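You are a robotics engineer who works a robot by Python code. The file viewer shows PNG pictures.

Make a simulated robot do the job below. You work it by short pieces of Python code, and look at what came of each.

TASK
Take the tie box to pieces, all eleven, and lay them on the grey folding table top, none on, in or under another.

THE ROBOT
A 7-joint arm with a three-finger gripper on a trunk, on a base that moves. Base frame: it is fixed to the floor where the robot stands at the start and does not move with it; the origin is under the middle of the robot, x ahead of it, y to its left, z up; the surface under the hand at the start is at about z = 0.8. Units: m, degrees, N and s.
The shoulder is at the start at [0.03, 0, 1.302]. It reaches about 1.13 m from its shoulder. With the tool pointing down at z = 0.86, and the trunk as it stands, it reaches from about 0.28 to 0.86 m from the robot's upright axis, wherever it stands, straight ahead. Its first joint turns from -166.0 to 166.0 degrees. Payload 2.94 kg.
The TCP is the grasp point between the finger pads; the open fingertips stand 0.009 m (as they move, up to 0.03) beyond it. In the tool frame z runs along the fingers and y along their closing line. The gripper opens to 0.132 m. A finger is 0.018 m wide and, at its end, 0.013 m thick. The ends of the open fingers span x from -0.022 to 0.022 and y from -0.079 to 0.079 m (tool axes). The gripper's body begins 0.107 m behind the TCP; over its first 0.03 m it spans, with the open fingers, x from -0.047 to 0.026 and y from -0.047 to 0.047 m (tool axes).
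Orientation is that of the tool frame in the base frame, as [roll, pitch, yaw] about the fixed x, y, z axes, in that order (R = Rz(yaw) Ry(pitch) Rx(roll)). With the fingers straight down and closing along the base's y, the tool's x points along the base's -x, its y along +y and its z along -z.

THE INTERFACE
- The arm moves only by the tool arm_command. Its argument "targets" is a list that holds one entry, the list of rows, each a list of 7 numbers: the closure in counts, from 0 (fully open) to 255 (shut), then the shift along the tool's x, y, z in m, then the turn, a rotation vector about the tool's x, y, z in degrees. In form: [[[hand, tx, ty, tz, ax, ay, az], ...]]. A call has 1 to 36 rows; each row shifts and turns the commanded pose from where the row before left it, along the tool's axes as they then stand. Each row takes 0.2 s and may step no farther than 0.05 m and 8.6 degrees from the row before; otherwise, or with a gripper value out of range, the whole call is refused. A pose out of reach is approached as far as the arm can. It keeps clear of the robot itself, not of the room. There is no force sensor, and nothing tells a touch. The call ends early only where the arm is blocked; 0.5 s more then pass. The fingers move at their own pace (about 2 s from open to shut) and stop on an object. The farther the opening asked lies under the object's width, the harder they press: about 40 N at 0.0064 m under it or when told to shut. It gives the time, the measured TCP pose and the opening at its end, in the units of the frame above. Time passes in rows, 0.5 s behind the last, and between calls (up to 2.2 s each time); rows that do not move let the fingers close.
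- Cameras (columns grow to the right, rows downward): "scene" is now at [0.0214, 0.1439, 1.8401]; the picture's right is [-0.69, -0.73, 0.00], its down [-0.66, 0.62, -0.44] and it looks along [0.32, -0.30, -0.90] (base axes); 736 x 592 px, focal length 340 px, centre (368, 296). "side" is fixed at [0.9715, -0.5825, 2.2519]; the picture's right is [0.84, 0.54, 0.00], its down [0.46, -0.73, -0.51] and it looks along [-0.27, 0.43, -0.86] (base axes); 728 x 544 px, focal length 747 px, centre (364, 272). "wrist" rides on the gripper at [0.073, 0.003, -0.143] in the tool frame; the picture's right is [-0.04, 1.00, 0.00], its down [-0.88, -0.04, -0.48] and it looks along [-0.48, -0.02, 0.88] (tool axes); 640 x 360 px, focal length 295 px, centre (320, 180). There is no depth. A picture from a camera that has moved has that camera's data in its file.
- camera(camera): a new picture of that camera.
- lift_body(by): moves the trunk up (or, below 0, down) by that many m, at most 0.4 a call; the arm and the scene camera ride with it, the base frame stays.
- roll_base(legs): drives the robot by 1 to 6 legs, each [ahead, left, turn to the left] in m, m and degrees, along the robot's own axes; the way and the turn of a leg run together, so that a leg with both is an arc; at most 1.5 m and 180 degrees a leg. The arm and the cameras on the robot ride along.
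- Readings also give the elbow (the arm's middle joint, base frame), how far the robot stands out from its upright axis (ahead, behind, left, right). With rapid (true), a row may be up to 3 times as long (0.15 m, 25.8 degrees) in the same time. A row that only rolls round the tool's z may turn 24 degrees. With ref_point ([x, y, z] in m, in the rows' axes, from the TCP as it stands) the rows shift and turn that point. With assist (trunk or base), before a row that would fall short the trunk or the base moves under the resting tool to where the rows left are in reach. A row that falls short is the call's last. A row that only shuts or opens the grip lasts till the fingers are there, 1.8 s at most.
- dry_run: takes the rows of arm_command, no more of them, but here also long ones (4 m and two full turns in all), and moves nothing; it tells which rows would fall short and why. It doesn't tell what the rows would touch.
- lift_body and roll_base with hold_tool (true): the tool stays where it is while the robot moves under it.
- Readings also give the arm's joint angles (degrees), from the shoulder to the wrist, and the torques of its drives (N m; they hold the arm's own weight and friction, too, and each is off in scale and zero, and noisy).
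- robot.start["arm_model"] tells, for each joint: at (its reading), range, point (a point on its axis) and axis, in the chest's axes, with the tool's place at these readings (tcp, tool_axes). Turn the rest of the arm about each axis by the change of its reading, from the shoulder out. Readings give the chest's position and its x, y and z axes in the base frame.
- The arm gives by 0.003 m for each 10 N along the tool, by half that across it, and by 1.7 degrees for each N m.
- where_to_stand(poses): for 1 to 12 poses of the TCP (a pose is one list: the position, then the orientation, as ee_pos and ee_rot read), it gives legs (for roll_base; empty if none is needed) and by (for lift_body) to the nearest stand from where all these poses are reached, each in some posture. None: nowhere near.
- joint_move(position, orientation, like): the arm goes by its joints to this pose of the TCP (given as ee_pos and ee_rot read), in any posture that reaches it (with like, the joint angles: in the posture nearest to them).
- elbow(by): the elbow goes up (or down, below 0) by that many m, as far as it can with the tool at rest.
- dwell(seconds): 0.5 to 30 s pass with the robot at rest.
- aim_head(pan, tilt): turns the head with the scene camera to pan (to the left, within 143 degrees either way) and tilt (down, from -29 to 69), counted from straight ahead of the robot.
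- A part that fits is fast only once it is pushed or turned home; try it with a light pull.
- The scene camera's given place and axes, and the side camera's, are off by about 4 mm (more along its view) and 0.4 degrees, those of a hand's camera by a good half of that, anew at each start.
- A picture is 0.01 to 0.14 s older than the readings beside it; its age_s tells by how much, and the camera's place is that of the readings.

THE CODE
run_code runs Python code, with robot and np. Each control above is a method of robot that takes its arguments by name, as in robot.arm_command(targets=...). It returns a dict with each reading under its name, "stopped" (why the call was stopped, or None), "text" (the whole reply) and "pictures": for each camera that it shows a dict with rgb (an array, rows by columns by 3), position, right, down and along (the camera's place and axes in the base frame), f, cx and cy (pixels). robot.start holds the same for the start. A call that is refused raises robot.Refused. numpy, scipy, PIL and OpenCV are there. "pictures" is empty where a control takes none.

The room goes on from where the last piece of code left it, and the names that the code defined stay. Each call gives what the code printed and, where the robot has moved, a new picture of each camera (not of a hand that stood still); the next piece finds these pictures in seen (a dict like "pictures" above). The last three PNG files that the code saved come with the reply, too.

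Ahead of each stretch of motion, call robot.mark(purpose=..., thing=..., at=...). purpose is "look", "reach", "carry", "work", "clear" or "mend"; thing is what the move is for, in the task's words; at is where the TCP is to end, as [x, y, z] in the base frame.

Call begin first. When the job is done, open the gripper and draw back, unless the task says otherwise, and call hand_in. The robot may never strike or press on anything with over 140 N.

Request:
begin()

```text
The code runs in /workdir/runs/start0.
clock: 0.0
ee_pos: [0.3899, -0.3618, 1.0893]
ee_rot: [179.9, -0.1, -179.9]
grip_width: 0.132
joint angles: [45.2, 9.5, 32.9, 99.5, 0.1, 38.0, -45.3]
joint torques: [-0.96, -26.64, -18.8, -9.42, -0.02, 0.31, 0.24]
elbow: [0.1823, -0.1538, 1.6609]
trunk travel left (down, up): [-0.366, 0.174]
robot x, y, heading: [0.0027, -0.0016, -0.2]
stands out: [0.457, 0.27, 0.27, 0.45]
chest position: [0.0048, -0.0029, 1.3017]
chest axes: [[1.0, 0.0, -0.0032], [0.0, 1.0, 0.0018], [0.0032, -0.0018, 1.0]]
head pan, tilt: [-43.3, 63.9]
at 0 s; pictures: scene, wrist, side
```

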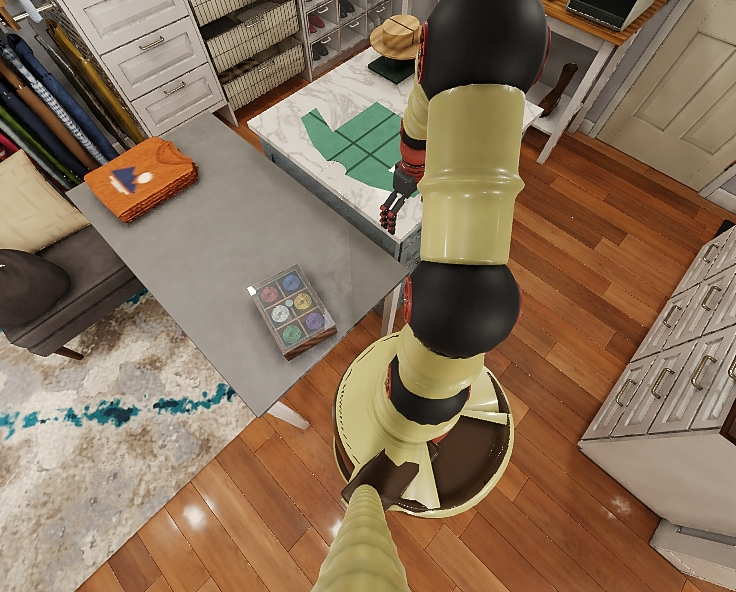

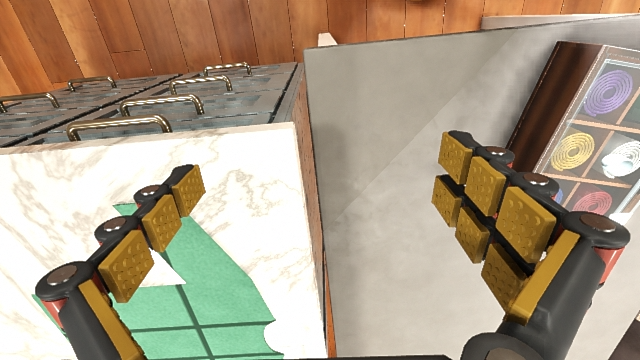

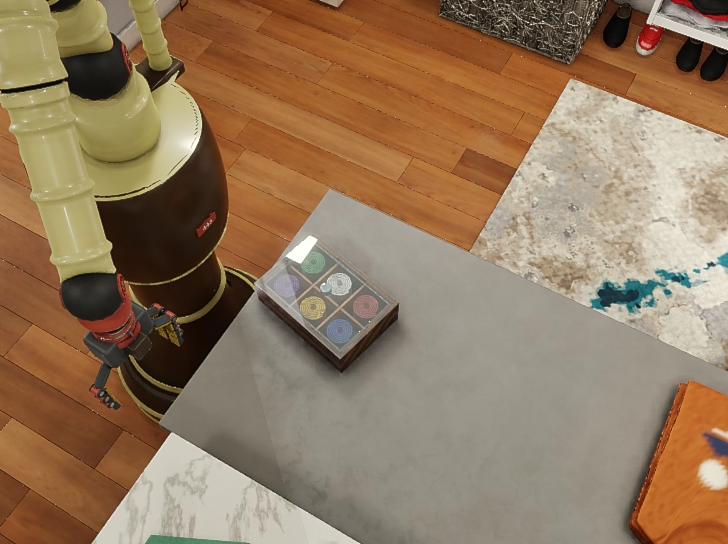

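```python
from PIL import Image
import numpy as np, cv2
print(robot.start.keys())
for k,v in robot.start.items():
    if k not in('pictures','text'): print(k,v)
P=robot.start['pictures']
for k,p in P.items():
    print(k,{a:(b if a!='rgb' else b.shape) for a,b in p.items()})
def crop(p,box,s,name):
    im=Image.fromarray(p['rgb']).crop(box)
    im=im.resize((im.width*s,im.height*s),Image.BICUBIC); im.save(name)
crop(P['scene'],(230,245,360,375),8,'a.png')
crop(P['side'],(240,220,420,390),6,'b.png')
crop(P['wrist'],(480,20,640,260),4,'c.png')
```

```text
dict_keys(['stopped', 'text', 'clock', 'ee_pos', 'ee_rot', 'grip_width', 'joint angles', 'joint torques', 'elbow', 'trunk travel left (down, up)', 'robot x, y, heading', 'stands out', 'chest position', 'chest axes', 'head pan, tilt', 'pictures', 'arm_model'])
stopped None
clock 0.0
ee_pos [0.3899, -0.3618, 1.0893]
ee_rot [179.9, -0.1, -179.9]
grip_width 0.132
joint angles [45.2, 9.5, 32.9, 99.5, 0.1, 38.0, -45.3]
joint torques [-0.96, -26.64, -18.8, -9.42, -0.02, 0.31, 0.24]
elbow [0.1823, -0.1538, 1.6609]
trunk travel left (down, up) [-0.366, 0.174]
robot x, y, heading [0.0027, -0.0016, -0.2]
stands out [0.457, 0.27, 0.27, 0.45]
chest position [0.0048, -0.0029, 1.3017]
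chest axes [[1.0, 0.0, -0.0032], [0.0, 1.0, 0.0018], [0.0032, -0.0018, 1.0]]
head pan, tilt [-43.3, 63.9]
arm_model {'at': [45.24, 9.47, 32.92, 99.5, 0.08, 37.99, -45.31], 'range': [[-164.0, 164.0], [-84.0, 118.0], [-26.0, 95.0], [2.0, 147.0], [-164.0, 164.0], [-115.0, 115.0], [-172.0, 172.0]], 'point': [[0.0264, 0.002, -0.1768], [0.0259, 0.0023, 0.0012], [0.0511, -0.0234, 0.2218], [0.1784, -0.152, 0.3596], [0.2591, -0.2333, 0.2817], [0.3818, -0.3567, 0.0615], [0.3821, -0.3569, -0.0085]], 'axis': [[0.0032, -0.0018, -1.0], [0.71, 0.7042, 0.001], [0.71, 0.7042, 0.001], [0.71, 0.7042, 0.001], [0.4371, -0.4396, -0.7847], [0.7108, 0.7034, 0.0019], [0.0053, -0.0026, -1.0]], 'slides': [False, False, False, False, False, False, False], 'tcp': [0.3832, -0.3574, -0.2065], 'tool_axes': [[-1.0, -0.0001, -0.0053], [0.0, 1.0, -0.0026], [0.0053, -0.0026, -1.0]]}
scene {'position': array([0.0214, 0.1439, 1.8401]), 'right': array([-0.6857, -0.7279,  0.0009]), 'down': array([-0.6551,  0.6166, -0.4366]), 'along': array([ 0.3173, -0.3   , -0.8996]), 'f': 340.1, 'cx': 368.0, 'cy': 296.0, 'age_s': 0.11, 'rgb': (592, 736, 3)}
wrist {'position': array([ 0.3173, -0.359 ,  1.2318]), 'right': array([0.0423, 0.9991, 0.0017]), 'down': array([ 0.8799, -0.0381,  0.4736]), 'along': array([ 0.4732, -0.0185, -0.8807]), 'f': 294.7, 'cx': 320.0, 'cy': 180.0, 'age_s': 0.124, 'rgb': (360, 640, 3)}
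side {'position': array([ 0.9715, -0.5825,  2.2519]), 'right': array([0.8446, 0.5354, 0.    ]), 'down': array([ 0.4618, -0.7285, -0.5059]), 'along': array([-0.2709,  0.4273, -0.8626]), 'f': 747.3, 'cx': 364.0, 'cy': 272.0, 'age_s': 0.115, 'rgb': (544, 728, 3)}
at 0 s; pictures: a.png, b.png, c.png
```

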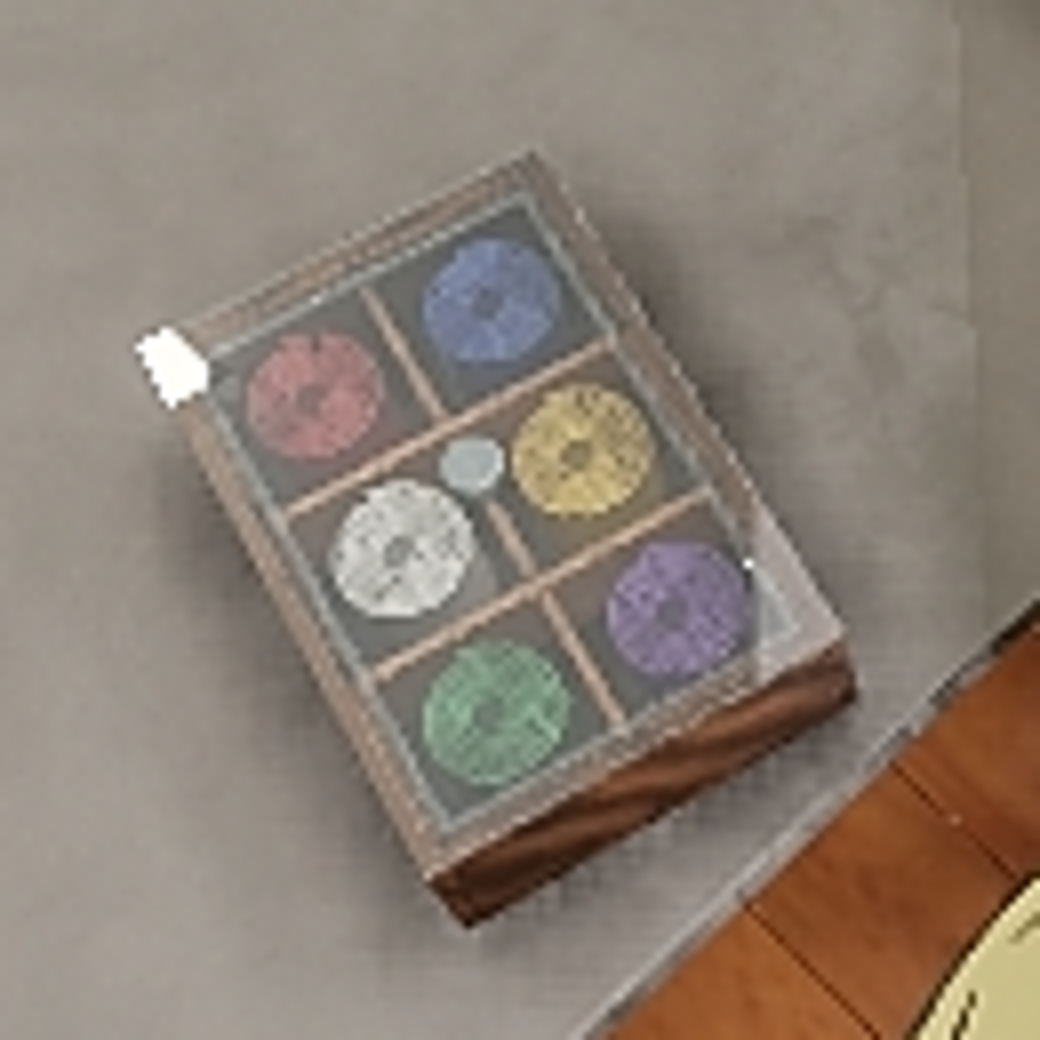

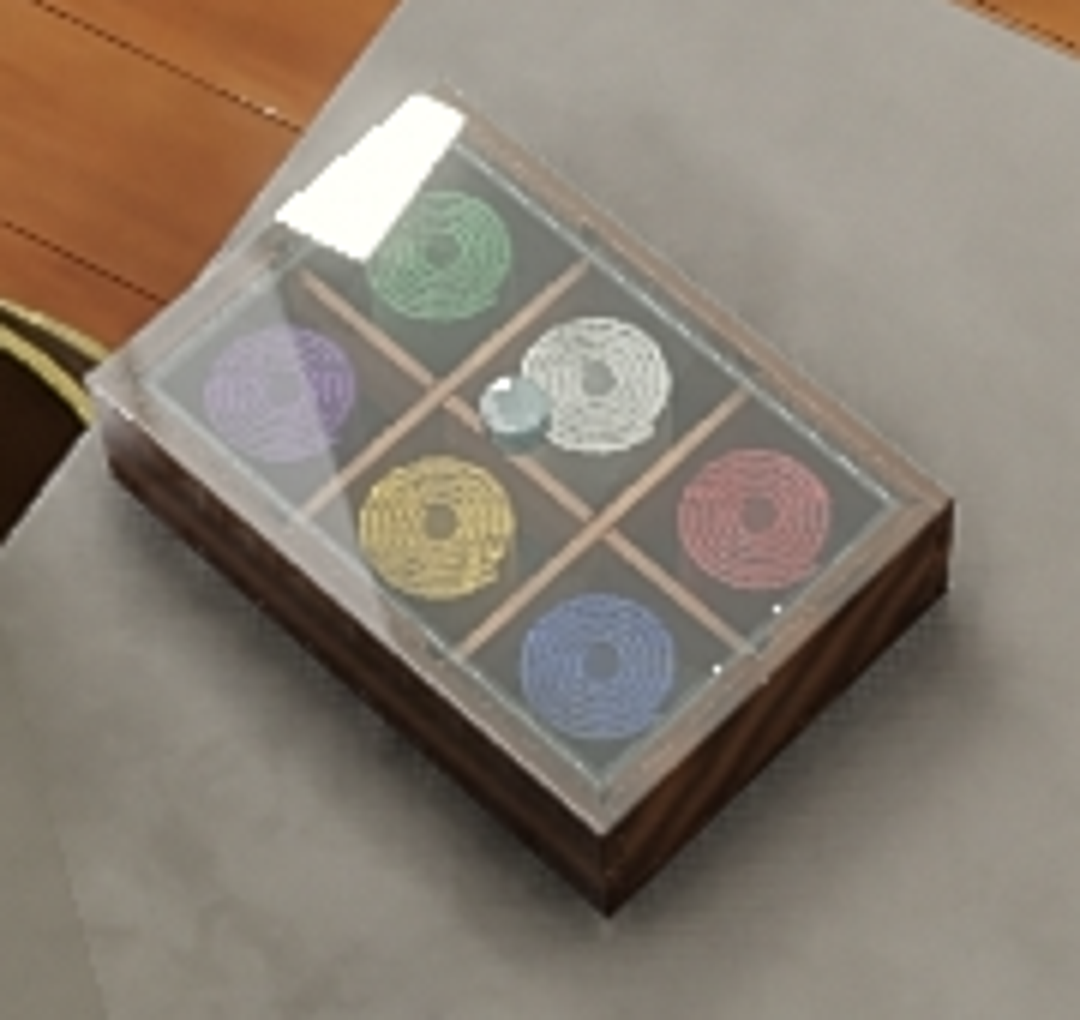

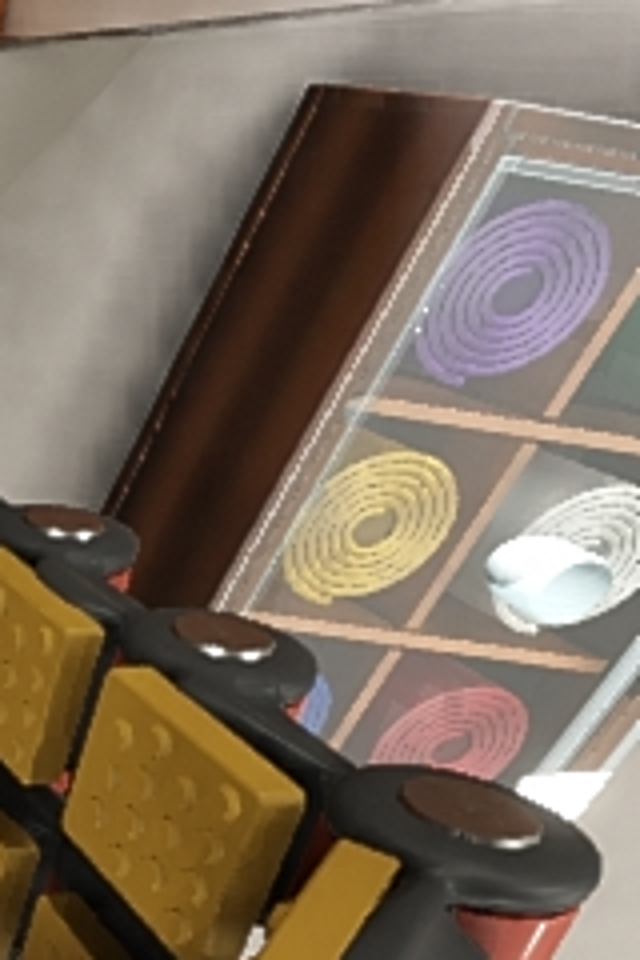

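```python
def ray(p,u,v):
    d=p['along']+p['right']*(u-p['cx'])/p['f']+p['down']*(v-p['cy'])/p['f']
    return np.array(p['position']),d/np.linalg.norm(d)
def onz(p,u,v,z):
    o,d=ray(p,u,v); return o+d*(z-o[2])/d[2]
def proj(p,X):
    d=np.asarray(X)-p['position']; z=d@p['along']
    return np.stack([p['cx']+p['f']*(d@p['right'])/z,p['cy']+p['f']*(d@p['down'])/z],-1)
def tri(obs):
    A=np.zeros((3,3));b=np.zeros(3)
    for p,u,v in obs:
        o,d=ray(p,u,v);M=np.eye(3)-np.outer(d,d);A+=M;b+=M@o
    X=np.linalg.solve(A,b)
    return X,[np.round(proj(p,X)-[u,v],1) for p,u,v in obs]
np.set_printoptions(precision=4,suppress=True,linewidth=150)
sc=lambda x,y:(P['scene'],230+x/8,245+y/8)
sd=lambda x,y:(P['side'],240+x/6,220+y/6)
wr=lambda x,y:(P['wrist'],480+x/4,20+y/4)
pts={'knob':[sc(472,464),sd(514,404),wr(580,592)],
'purple':[sc(673,613),sd(280,390),wr(518,295)],
'yellow':[sc(578,455),sd(438,522),wr(375,526)],
'red':[sc(310,400),sd(757,515),wr(452,750)],
'blue':[sc(487,303),sd(599,660)],
'white':[sc(398,549),sd(596,378)],
'green':[sc(490,715),sd(440,252)],
'lid purple':[sc(843,635),sd(87,378),wr(497,100)],
'lid blue':[sc(534,147),sd(601,832)],
'lid red':[sc(137,347),sd(952,497)],
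'lid green':[sc(428,876),sd(440,82)],
'bot purple':[sc(858,697),sd(110,472),wr(310,86)],
'tab c1':[(P['scene'],258,417),(P['side'],331,189)],
'tab c2':[(P['scene'],410,271),(P['side'],160,423),(P['wrist'],304,49)],
}
for k,o in pts.items():
    print(k,*tri(o))
    if len(o)==3: print('   sc+wr',tri([o[0],o[2]])[0],'sd+wr',tri(o[1:])[0],'sc+sd',tri(o[:2])[0])
```

```text
knob [0.4987 0.019  0.8968] [array([1.2, 0.3]), array([ 1.2, -1.4]), array([-1.7,  1.4])]
   sc+wr [0.4994 0.0214 0.8969] sd+wr [0.497  0.0167 0.8974] sc+sd [0.5    0.0183 0.8964]
purple [ 0.4132 -0.0044  0.8604] [array([1.6, 0.2]), array([ 1.6, -1.3]), array([-1.4,  1.6])]
   sc+wr [ 0.4142 -0.0016  0.8598] sd+wr [ 0.4115 -0.008   0.8626] sc+sd [ 0.4144 -0.0049  0.8601]
yellow [ 0.4906 -0.019   0.86  ] [array([1.5, 0.4]), array([ 1.3, -0.9]), array([-0.6,  1.8])]
   sc+wr [ 0.4921 -0.0167  0.8588] sd+wr [ 0.4884 -0.0209  0.8598] sc+sd [ 0.492  -0.0195  0.8614]
red [0.5839 0.0436 0.8599] [array([1.4, 0.3]), array([ 1.5, -1. ]), array([-0.3,  0.9])]
   sc+wr [0.5863 0.0465 0.858 ] sd+wr [0.5817 0.0408 0.8607] sc+sd [0.5846 0.0432 0.861 ]
blue [ 0.5696 -0.0348  0.8636] [array([ 1.3, -0.1]), array([ 1.8, -0.9])]
white [0.5073 0.0572 0.8638] [array([ 1.2, -0.1]), array([ 1.5, -0.8])]
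green [0.4299 0.0725 0.8607] [array([ 1.3, -0.2]), array([ 1.6, -0.8])]
lid purple [ 0.3568 -0.0433  0.8722] [array([1.5, 0.4]), array([ 1., -1.]), array([-1.2,  3.1])]
   sc+wr [ 0.3572 -0.0415  0.8722] sd+wr [ 0.3547 -0.0445  0.8715] sc+sd [ 0.3587 -0.0436  0.8727]
lid blue [ 0.6084 -0.0919  0.8744] [array([ 1.2, -0.1]), array([ 1.8, -0.9])]
lid red [0.6422 0.0801 0.875 ] [array([ 1.7, -0.1]), array([ 2. , -1.2])]
lid green [0.3922 0.128  0.8705] [array([ 1.2, -0.2]), array([ 1.4, -0.7])]
bot purple [ 0.3569 -0.0439  0.8015] [array([1.5, 0.4]), array([ 1. , -0.6]), array([-0. ,  2.4])]
   sc+wr [ 0.3578 -0.0423  0.8004] sd+wr [ 0.3545 -0.0448  0.8001] sc+sd [ 0.3586 -0.0439  0.8033]
tab c1 [0.323  0.2952 0.7952] [array([ 0.8, -0.2]), array([ 0.8, -0.5])]
tab c2 [ 0.3546 -0.3803  0.7967] [array([1.1, 0.7]), array([-0.5, -0.4]), array([1. , 4.3])]
   sc+wr [ 0.3528 -0.3786  0.8032] sd+wr [ 0.3505 -0.3804  0.7853] sc+sd [ 0.3577 -0.3798  0.7987]
at 0 s; pictures: none, as the robot has not moved
```

```python
def ortho(p,z,x0,x1,y0,y1,res,grid=0.1,name=None):
    # picture: up = +x, left = +y
    xs=np.arange(x1,x0,-res); ys=np.arange(y1,y0,-res)
    X,Y=np.meshgrid(xs,ys,indexing='ij')
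    uv=proj(p,np.stack([X,Y,np.full_like(X,z)],-1)).astype(np.float32)
    im=cv2.remap(p['rgb'],uv[...,0]-0.5,uv[...,1]-0.5,cv2.INTER_CUBIC)
    im=np.ascontiguousarray(im)
    if grid:
        for x in np.arange(np.ceil(x0/grid)*grid,x1,grid):
            r=int(round((x1-x)/res)); ov=im.copy(); cv2.line(ov,(0,r),(im.shape[1],r),(0,255,255),1); im=cv2.addWeighted(ov,.35,im,.65,0); cv2.putText(im,'%.2f'%x,(2,r-2),0,0.4,(255,255,0),1)
        for y in np.arange(np.ceil(y0/grid)*grid,y1,grid):
            c=int(round((y1-y)/res)); ov=im.copy(); cv2.line(ov,(c,0),(c,im.shape[0]),(0,255,255),1); im=cv2.addWeighted(ov,.35,im,.65,0); cv2.putText(im,'%.2f'%y,(c+2,12),0,0.4,(255,255,0),1)
    if name: Image.fromarray(im).save(name)
    return im
a=ortho(P['scene'],0.8,0.2,1.8,-0.55,0.5,0.0016);b=ortho(P['side'],0.8,0.2,1.8,-0.55,0.5,0.0016)
Image.fromarray(np.hstack([a,b])).save('a.png')
crop(P['wrist'],(380,100,640,360),4,'b.png')
crop(P['side'],(60,260,220,430),6,'c.png')
```

```text
at 0 s; pictures: a.png, b.png, c.png
```

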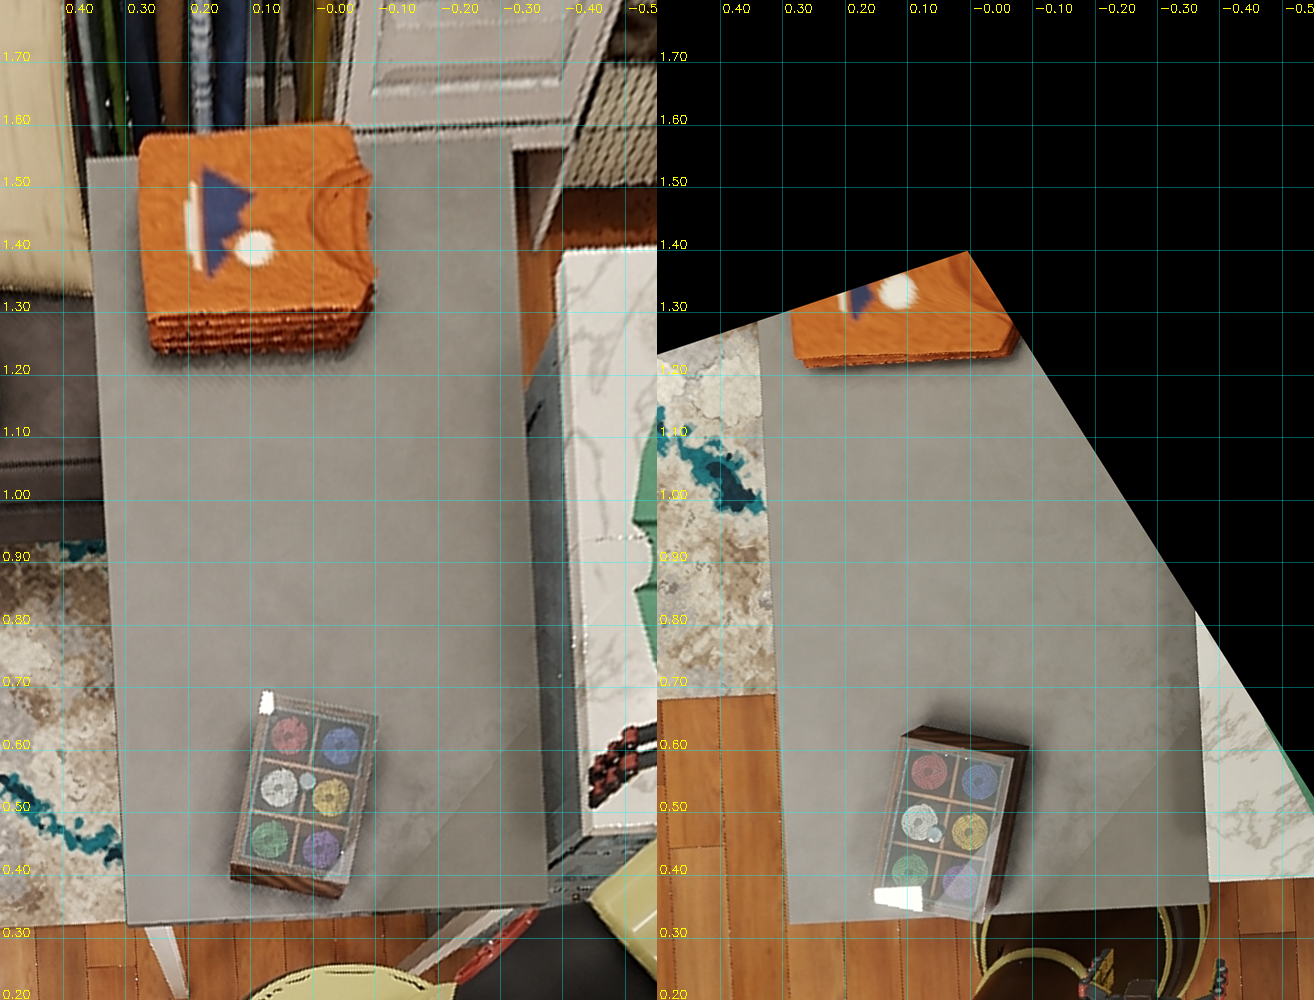

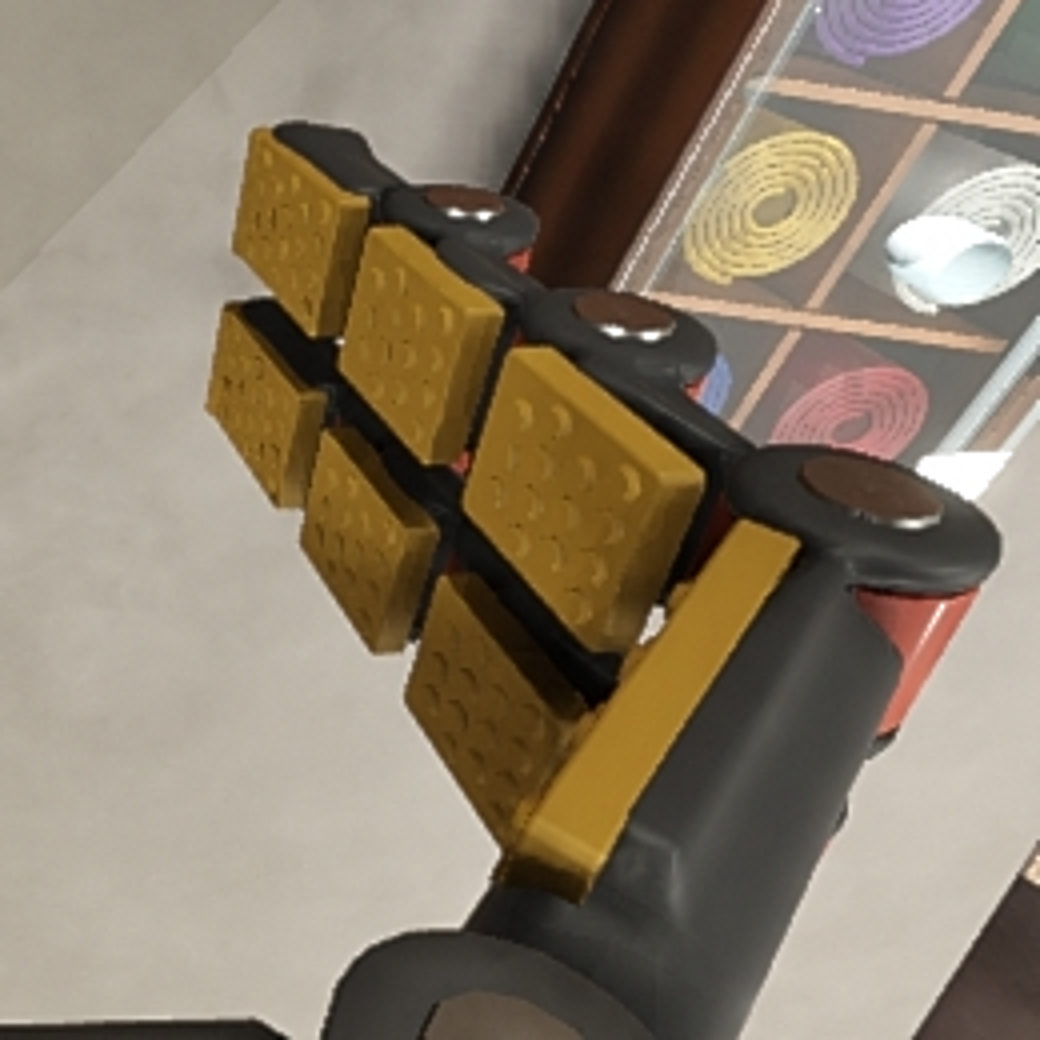

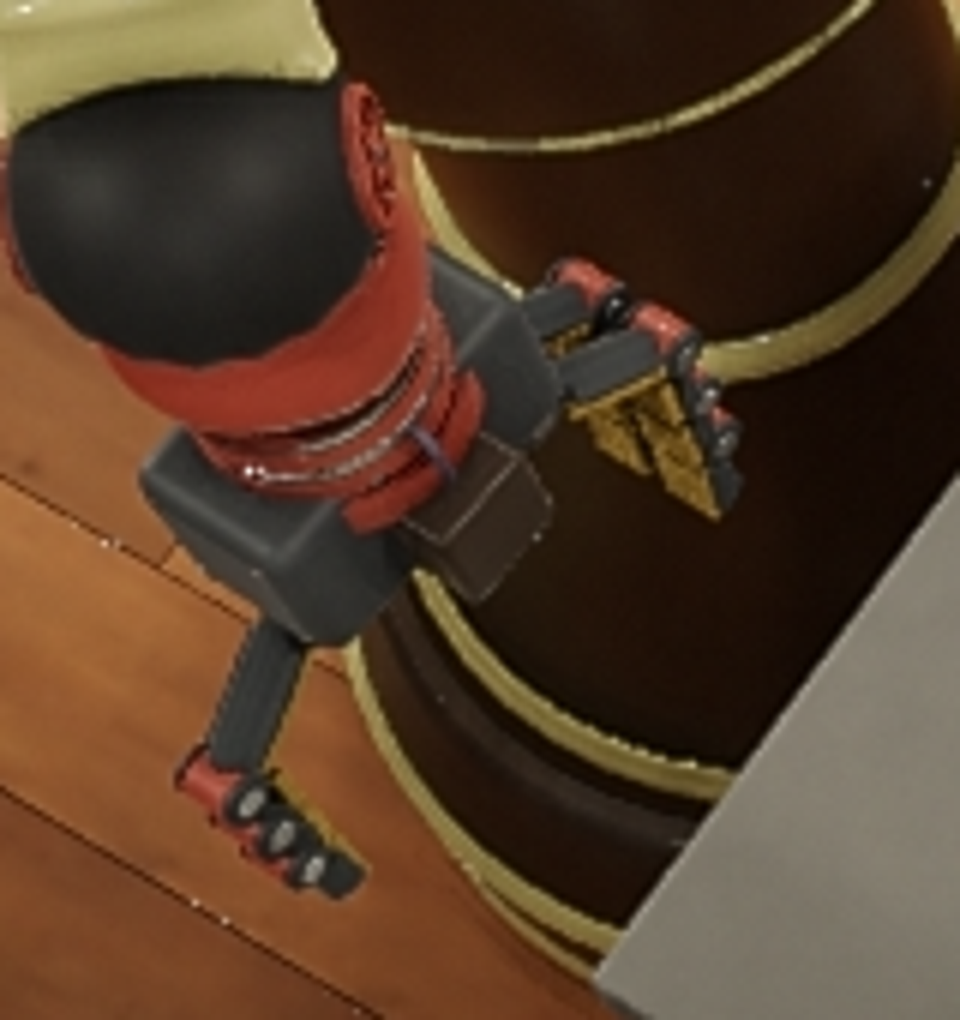

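```python
from scipy.spatial.transform import Rotation as Rot
def Rof(rot): return Rot.from_euler('xyz',rot,degrees=True).as_matrix()
def toolcam(p,pos,rot):
    R=Rof(rot); q=dict(p)
    q['position']=R.T@(p['position']-np.array(pos))
    for k in('right','down','along'): q[k]=R.T@p[k]
    return q
WC=toolcam(P['wrist'],robot.start['ee_pos'],robot.start['ee_rot'])
print({k:v for k,v in WC.items() if k!='rgb'})
def onx(p,u,v,x):
    o,d=ray(p,u,v); return o+d*(x-o[0])/d[0]
for n,(a,b),x in [('tip near',(252,130),.022),('tip far',(233,245),.004),('pad1 end',(350,205),.022),('pad2 st',(372,230),.022),('pad2 end',(478,312),.022),('pad3 st',(513,350),.022),('pad3 end',(672,482),.022),('back tip',(355,130),.02),('f2 tip',(226,305),-.004),('f2 tip far',(207,405),-.022),('knuck1',(465,203),.023),('knuck2',(622,312),.023),('knuck3',(870,490),.023)]:
    print(n,onx(WC,380+a/4,100+b/4,x))
crop(P['wrist'],(20,140,240,360),4,'a.png')
pts={'div cross near':[sc(541,584),sd(441,391),wr(540,430)],
'div cross far':[sc(446,424),sd(598,526),wr(405,638)],
'long near':[sc(546,596),sd(430,384),wr(550,415)],
'long far':[sc(441,415),sd(608,535),wr(396,652)],
}
for k,o in pts.items():
    print(k,*tri(o))
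```

```text
{'position': array([ 0.0728,  0.0032, -0.1424]), 'right': array([-0.044,  0.999, -0.   ]), 'down': array([-0.879 , -0.0388, -0.4752]), 'along': array([-0.4747, -0.0209,  0.8798]), 'f': 294.7, 'cx': 320.0, 'cy': 180.0, 'age_s': 0.124}
tip near [ 0.022   0.0614 -0.004 ]
tip far [0.004  0.0635 0.0012]
pad1 end [ 0.022   0.0629 -0.0278]
pad2 st [ 0.022   0.0623 -0.0342]
pad2 end [ 0.022   0.0635 -0.0518]
pad3 st [ 0.022   0.0628 -0.0584]
pad3 end [ 0.022   0.0635 -0.0766]
back tip [ 0.02    0.076  -0.0001]
f2 tip [-0.004   0.063  -0.0008]
f2 tip far [-0.022   0.0639  0.0022]
knuck1 [ 0.023   0.0731 -0.0307]
knuck2 [ 0.023   0.0738 -0.0545]
knuck3 [ 0.023   0.0741 -0.0795]
div cross near [0.4597 0.0261 0.8563] [array([1.2, 0.4]), array([ 0.9, -0.9]), array([-0.9,  1.8])]
div cross far [0.5379 0.0108 0.8572] [array([1.6, 0.7]), array([ 1.3, -0.9]), array([-0.6,  2.3])]
long near [0.4546 0.0273 0.8558] [array([1.3, 0.3]), array([ 1.1, -1.1]), array([-1.2,  1.7])]
long far [0.543  0.0096 0.8572] [array([1.5, 0.6]), array([ 1.3, -0.9]), array([-0.4,  1.9])]
at 0 s; pictures: a.png
```

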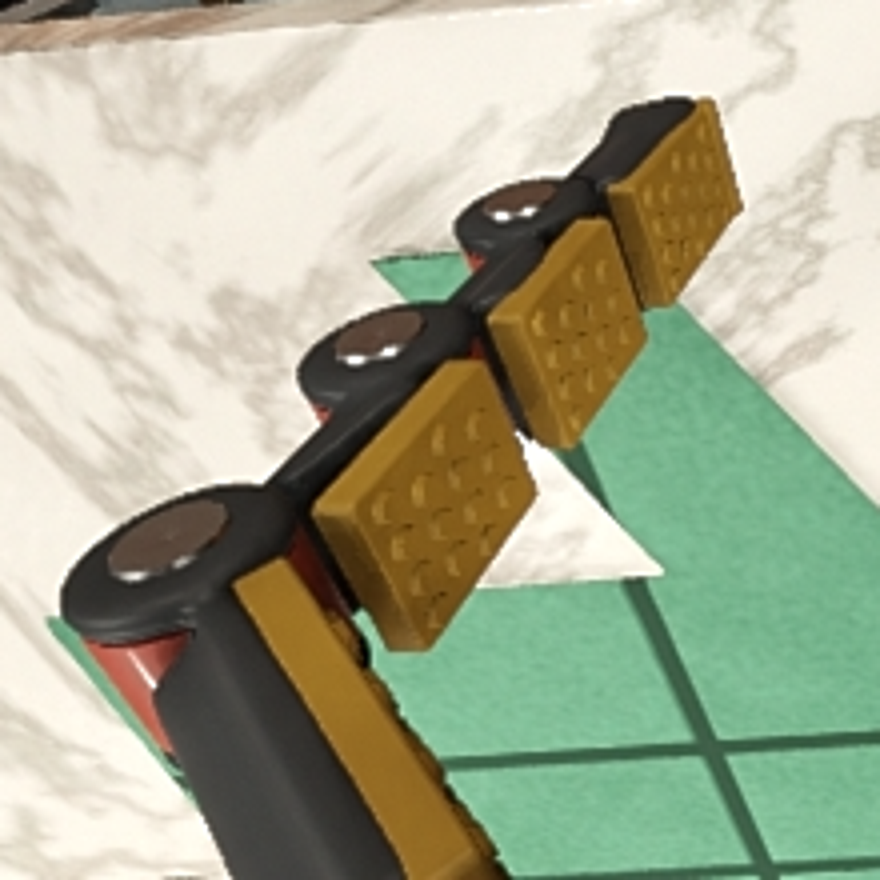

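```python
from scipy.spatial.transform import Slerp
D0=np.diag([-1.,1,-1])
def Rz(a): return Rot.from_euler('z',a,degrees=True).as_matrix()
def Rd(yaw,tx=0,ty=0): return Rz(yaw)@D0@Rot.from_rotvec([tx,ty,0],degrees=True).as_matrix()
S={'p':np.array(robot.start['ee_pos']),'R':Rof(robot.start['ee_rot']),'h':0,'last':robot.start}
LOG=[]
def plan(wps,v=0.045,w=7.5,blend=0.03,acc=0.016,start=None):
    """wps: (pos,R,hand[,vmax per row]); corners rounded; returns poses (p,R,h), one per row"""
    p0,R0,h0=start or (S['p'],S['R'],S['h'])
    Ps=[np.array(p0,float)];Rs=[R0];Hs=[h0];Vs=[]
    for q in wps:
        Ps.append(np.array(q[0],float));Rs.append(q[1] if q[1] is not None else Rs[-1]);Hs.append(q[2] if q[2] is not None else Hs[-1]);Vs.append(q[3] if len(q)>3 else v)
    Ps=np.array(Ps);n=len(Ps)-1
    L=np.linalg.norm(np.diff(Ps,axis=0),axis=1)
    sl=Slerp(np.arange(n+1),Rot.from_matrix(np.array(Rs)))
    u=np.linspace(0,n,400*n+1)
    X=np.stack([np.interp(u,np.arange(n+1),Ps[:,k]) for k in range(3)],1)
    for i in range(1,n):
        if min(L[i-1],L[i])<1e-5: continue
        b=min(blend,L[i-1]*.45,L[i]*.45);a0=b/L[i-1];a1=b/L[i]
        A=Ps[i]+(Ps[i-1]-Ps[i])*a0;B=Ps[i]+(Ps[i+1]-Ps[i])*a1
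        m=(u>i-a0)&(u<i+a1);t=np.where(u[m]<i,.5*(u[m]-i+a0)/a0,.5+.5*(u[m]-i)/a1)[:,None]
        X[m]=(1-t)**2*A+2*t*(1-t)*Ps[i]+t*t*B
    RR=sl(u);dp=np.linalg.norm(np.diff(X,axis=0),axis=1);da=np.degrees((RR[:-1].inv()*RR[1:]).magnitude())
    ds=np.maximum(np.maximum(dp,da*v/w),1e-7)
    vm=np.array([Vs[min(int(x),n-1)] for x in (u[:-1]+u[1:])/2]);vv=np.r_[0,np.minimum(vm[:-1],vm[1:]),0]
    for i in range(1,len(vv)): vv[i]=min(vv[i],np.sqrt(vv[i-1]**2+2*acc*ds[i-1]))
    for i in range(len(vv)-2,-1,-1): vv[i]=min(vv[i],np.sqrt(vv[i+1]**2+2*acc*ds[i]))
    T=np.r_[0,np.cumsum(2*ds/(vv[:-1]+vv[1:]))];N=max(1,int(np.ceil(T[-1])))
    uu=np.interp(np.linspace(0,T[-1],N+1)[1:],T,u);uu[-1]=n
    return [(np.array([np.interp(x,u,X[:,k]) for k in range(3)]),sl(x).as_matrix(),int(round(np.interp(x,np.arange(n+1),Hs)))) for x in uu]
def torows(poses,start=None):
    p,R=start or (S['p'],S['R']);rows=[]
    for q,Q,h in poses:
        rows.append([int(h)]+[float(x) for x in R.T@(q-p)]+[float(x) for x in Rot.from_matrix(R.T@Q).as_rotvec(degrees=True)]);p,R=q,Q
    return rows
def show(r):
    e=np.array(r['ee_pos'])-S['p'];a=Rot.from_matrix(Rof(r['ee_rot'])@S['R'].T).as_rotvec(degrees=True)
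    print('t',r['clock'],'pos',r['ee_pos'],'err mm',np.round(e*1e3,1),'rot err',np.round(a,1),'h',S['h'],'w',r['grip_width'],'stopped',r['stopped'])
    print('    q',r['joint angles'],'tau',r['joint torques'])
def run(poses):
    for i in range(0,len(poses),36):
        ch=poses[i:i+36];r=robot.arm_command(targets=[torows(ch)])
        S['p'],S['R'],S['h']=ch[-1];S['last']=r;show(r);LOG.append(r)
        if r['stopped']:
            print(r['text']);S['p']=np.array(r['ee_pos']);S['R']=Rof(r['ee_rot']);raise RuntimeError('stopped')
    return r
def go(wps,**k): return run(plan(wps,**k))
def hold(h,n=1): return [(S['p'],S['R'],h)]*n
def dry(poses): 
    r=robot.dry_run(targets=[torows(poses)]);print(r['text'])
BY=-10.9
ps=plan([([0.499,0.019,0.975],Rd(BY),155)])
ps=[(p,R,min(155,int(h*1.5))) for p,R,h in ps]
dry(ps)
robot.mark(purpose='reach',thing='lid of the tie box',at=[0.499,0.019,0.905])
r=run(ps);print(r['text'])
```

```text
every row is in reach
t 3.5 pos [0.4994, 0.0201, 0.9756] err mm [0.4 1.1 0.6] rot err [-0.4 -0.  -0.1] h 155 w 0.0515 stopped None
    q [-2.6, 14.4, 41.2, 101.3, -0.9, 22.8, 14.4] tau [-0.46, -27.04, -17.58, -6.83, -0.06, 0.19, 0.24]
clock: 3.5
ee_pos: [0.4994, 0.0201, 0.9756]
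ee_rot: [-179.6, 0.1, 169.0]
grip_width: 0.0515
joint angles: [-2.6, 14.4, 41.2, 101.3, -0.9, 22.8, 14.4]
joint torques: [-0.46, -27.04, -17.58, -6.83, -0.06, 0.19, 0.24]
elbow: [0.2938, 0.0134, 1.6098]
joints allow a turn about the tool's z of: [150.0, -180.0]
trunk travel left (down, up): [-0.366, 0.174]
robot x, y, heading: [0.0027, -0.0016, -0.2]
stands out: [0.552, 0.27, 0.27, 0.27]
chest position: [0.0058, 0.0018, 1.301]
chest axes: [[1.0, 0.0, -0.0043], [-0.0001, 1.0, -0.0011], [0.0043, 0.0011, 1.0]]
head pan, tilt: [-43.3, 63.9]
at 4 s; pictures: scene, wrist, side
```

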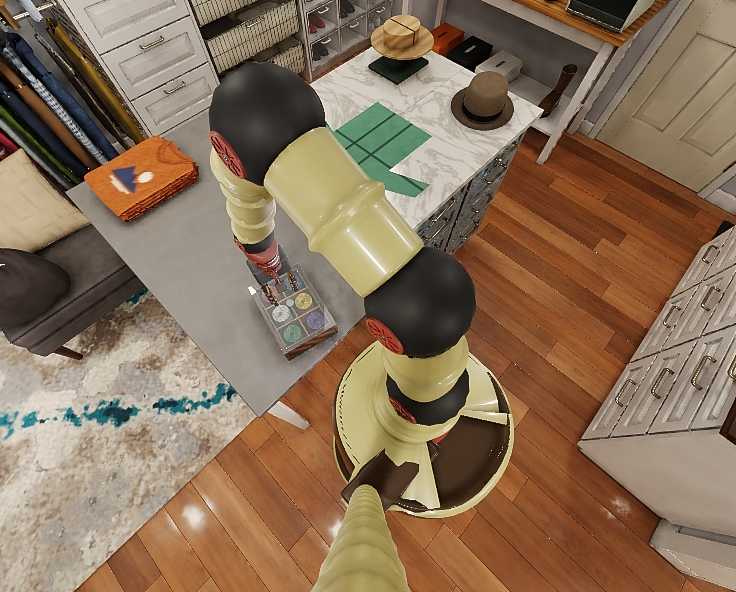

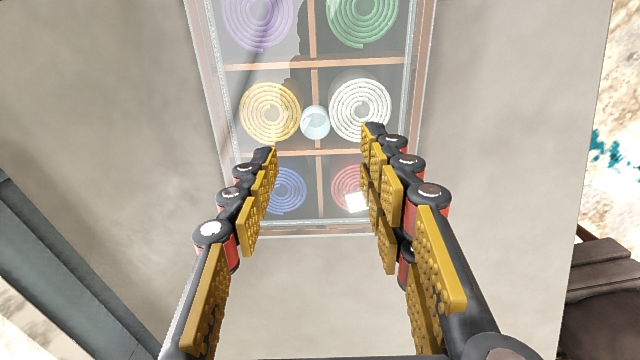

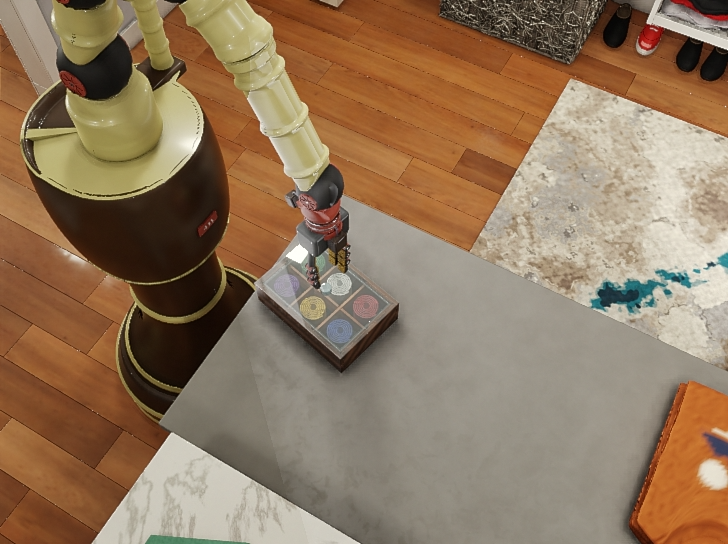

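```python
def avg(cam,n=4):
    ps=[robot.camera(camera=cam)['pictures'][cam] for _ in range(n)]
    q=dict(ps[-1]);q['rgb']=np.mean([p['rgb'] for p in ps],0).round().astype(np.uint8);return q
V={}
V['w1']=avg('wrist');V['r1']=S['last'];V['s1']=avg('side');V['c1']=avg('scene')
print(robot.camera(camera='wrist')['text'])
crop(V['w1'],(190,0,450,260),5,'a.png')
crop(V['w1'],(240,90,400,220),8,'b.png')
crop(V['s1'],(270,190,380,310),9,'c.png')
```

```text
taken
at 4 s; pictures: a.png, b.png, c.png
```

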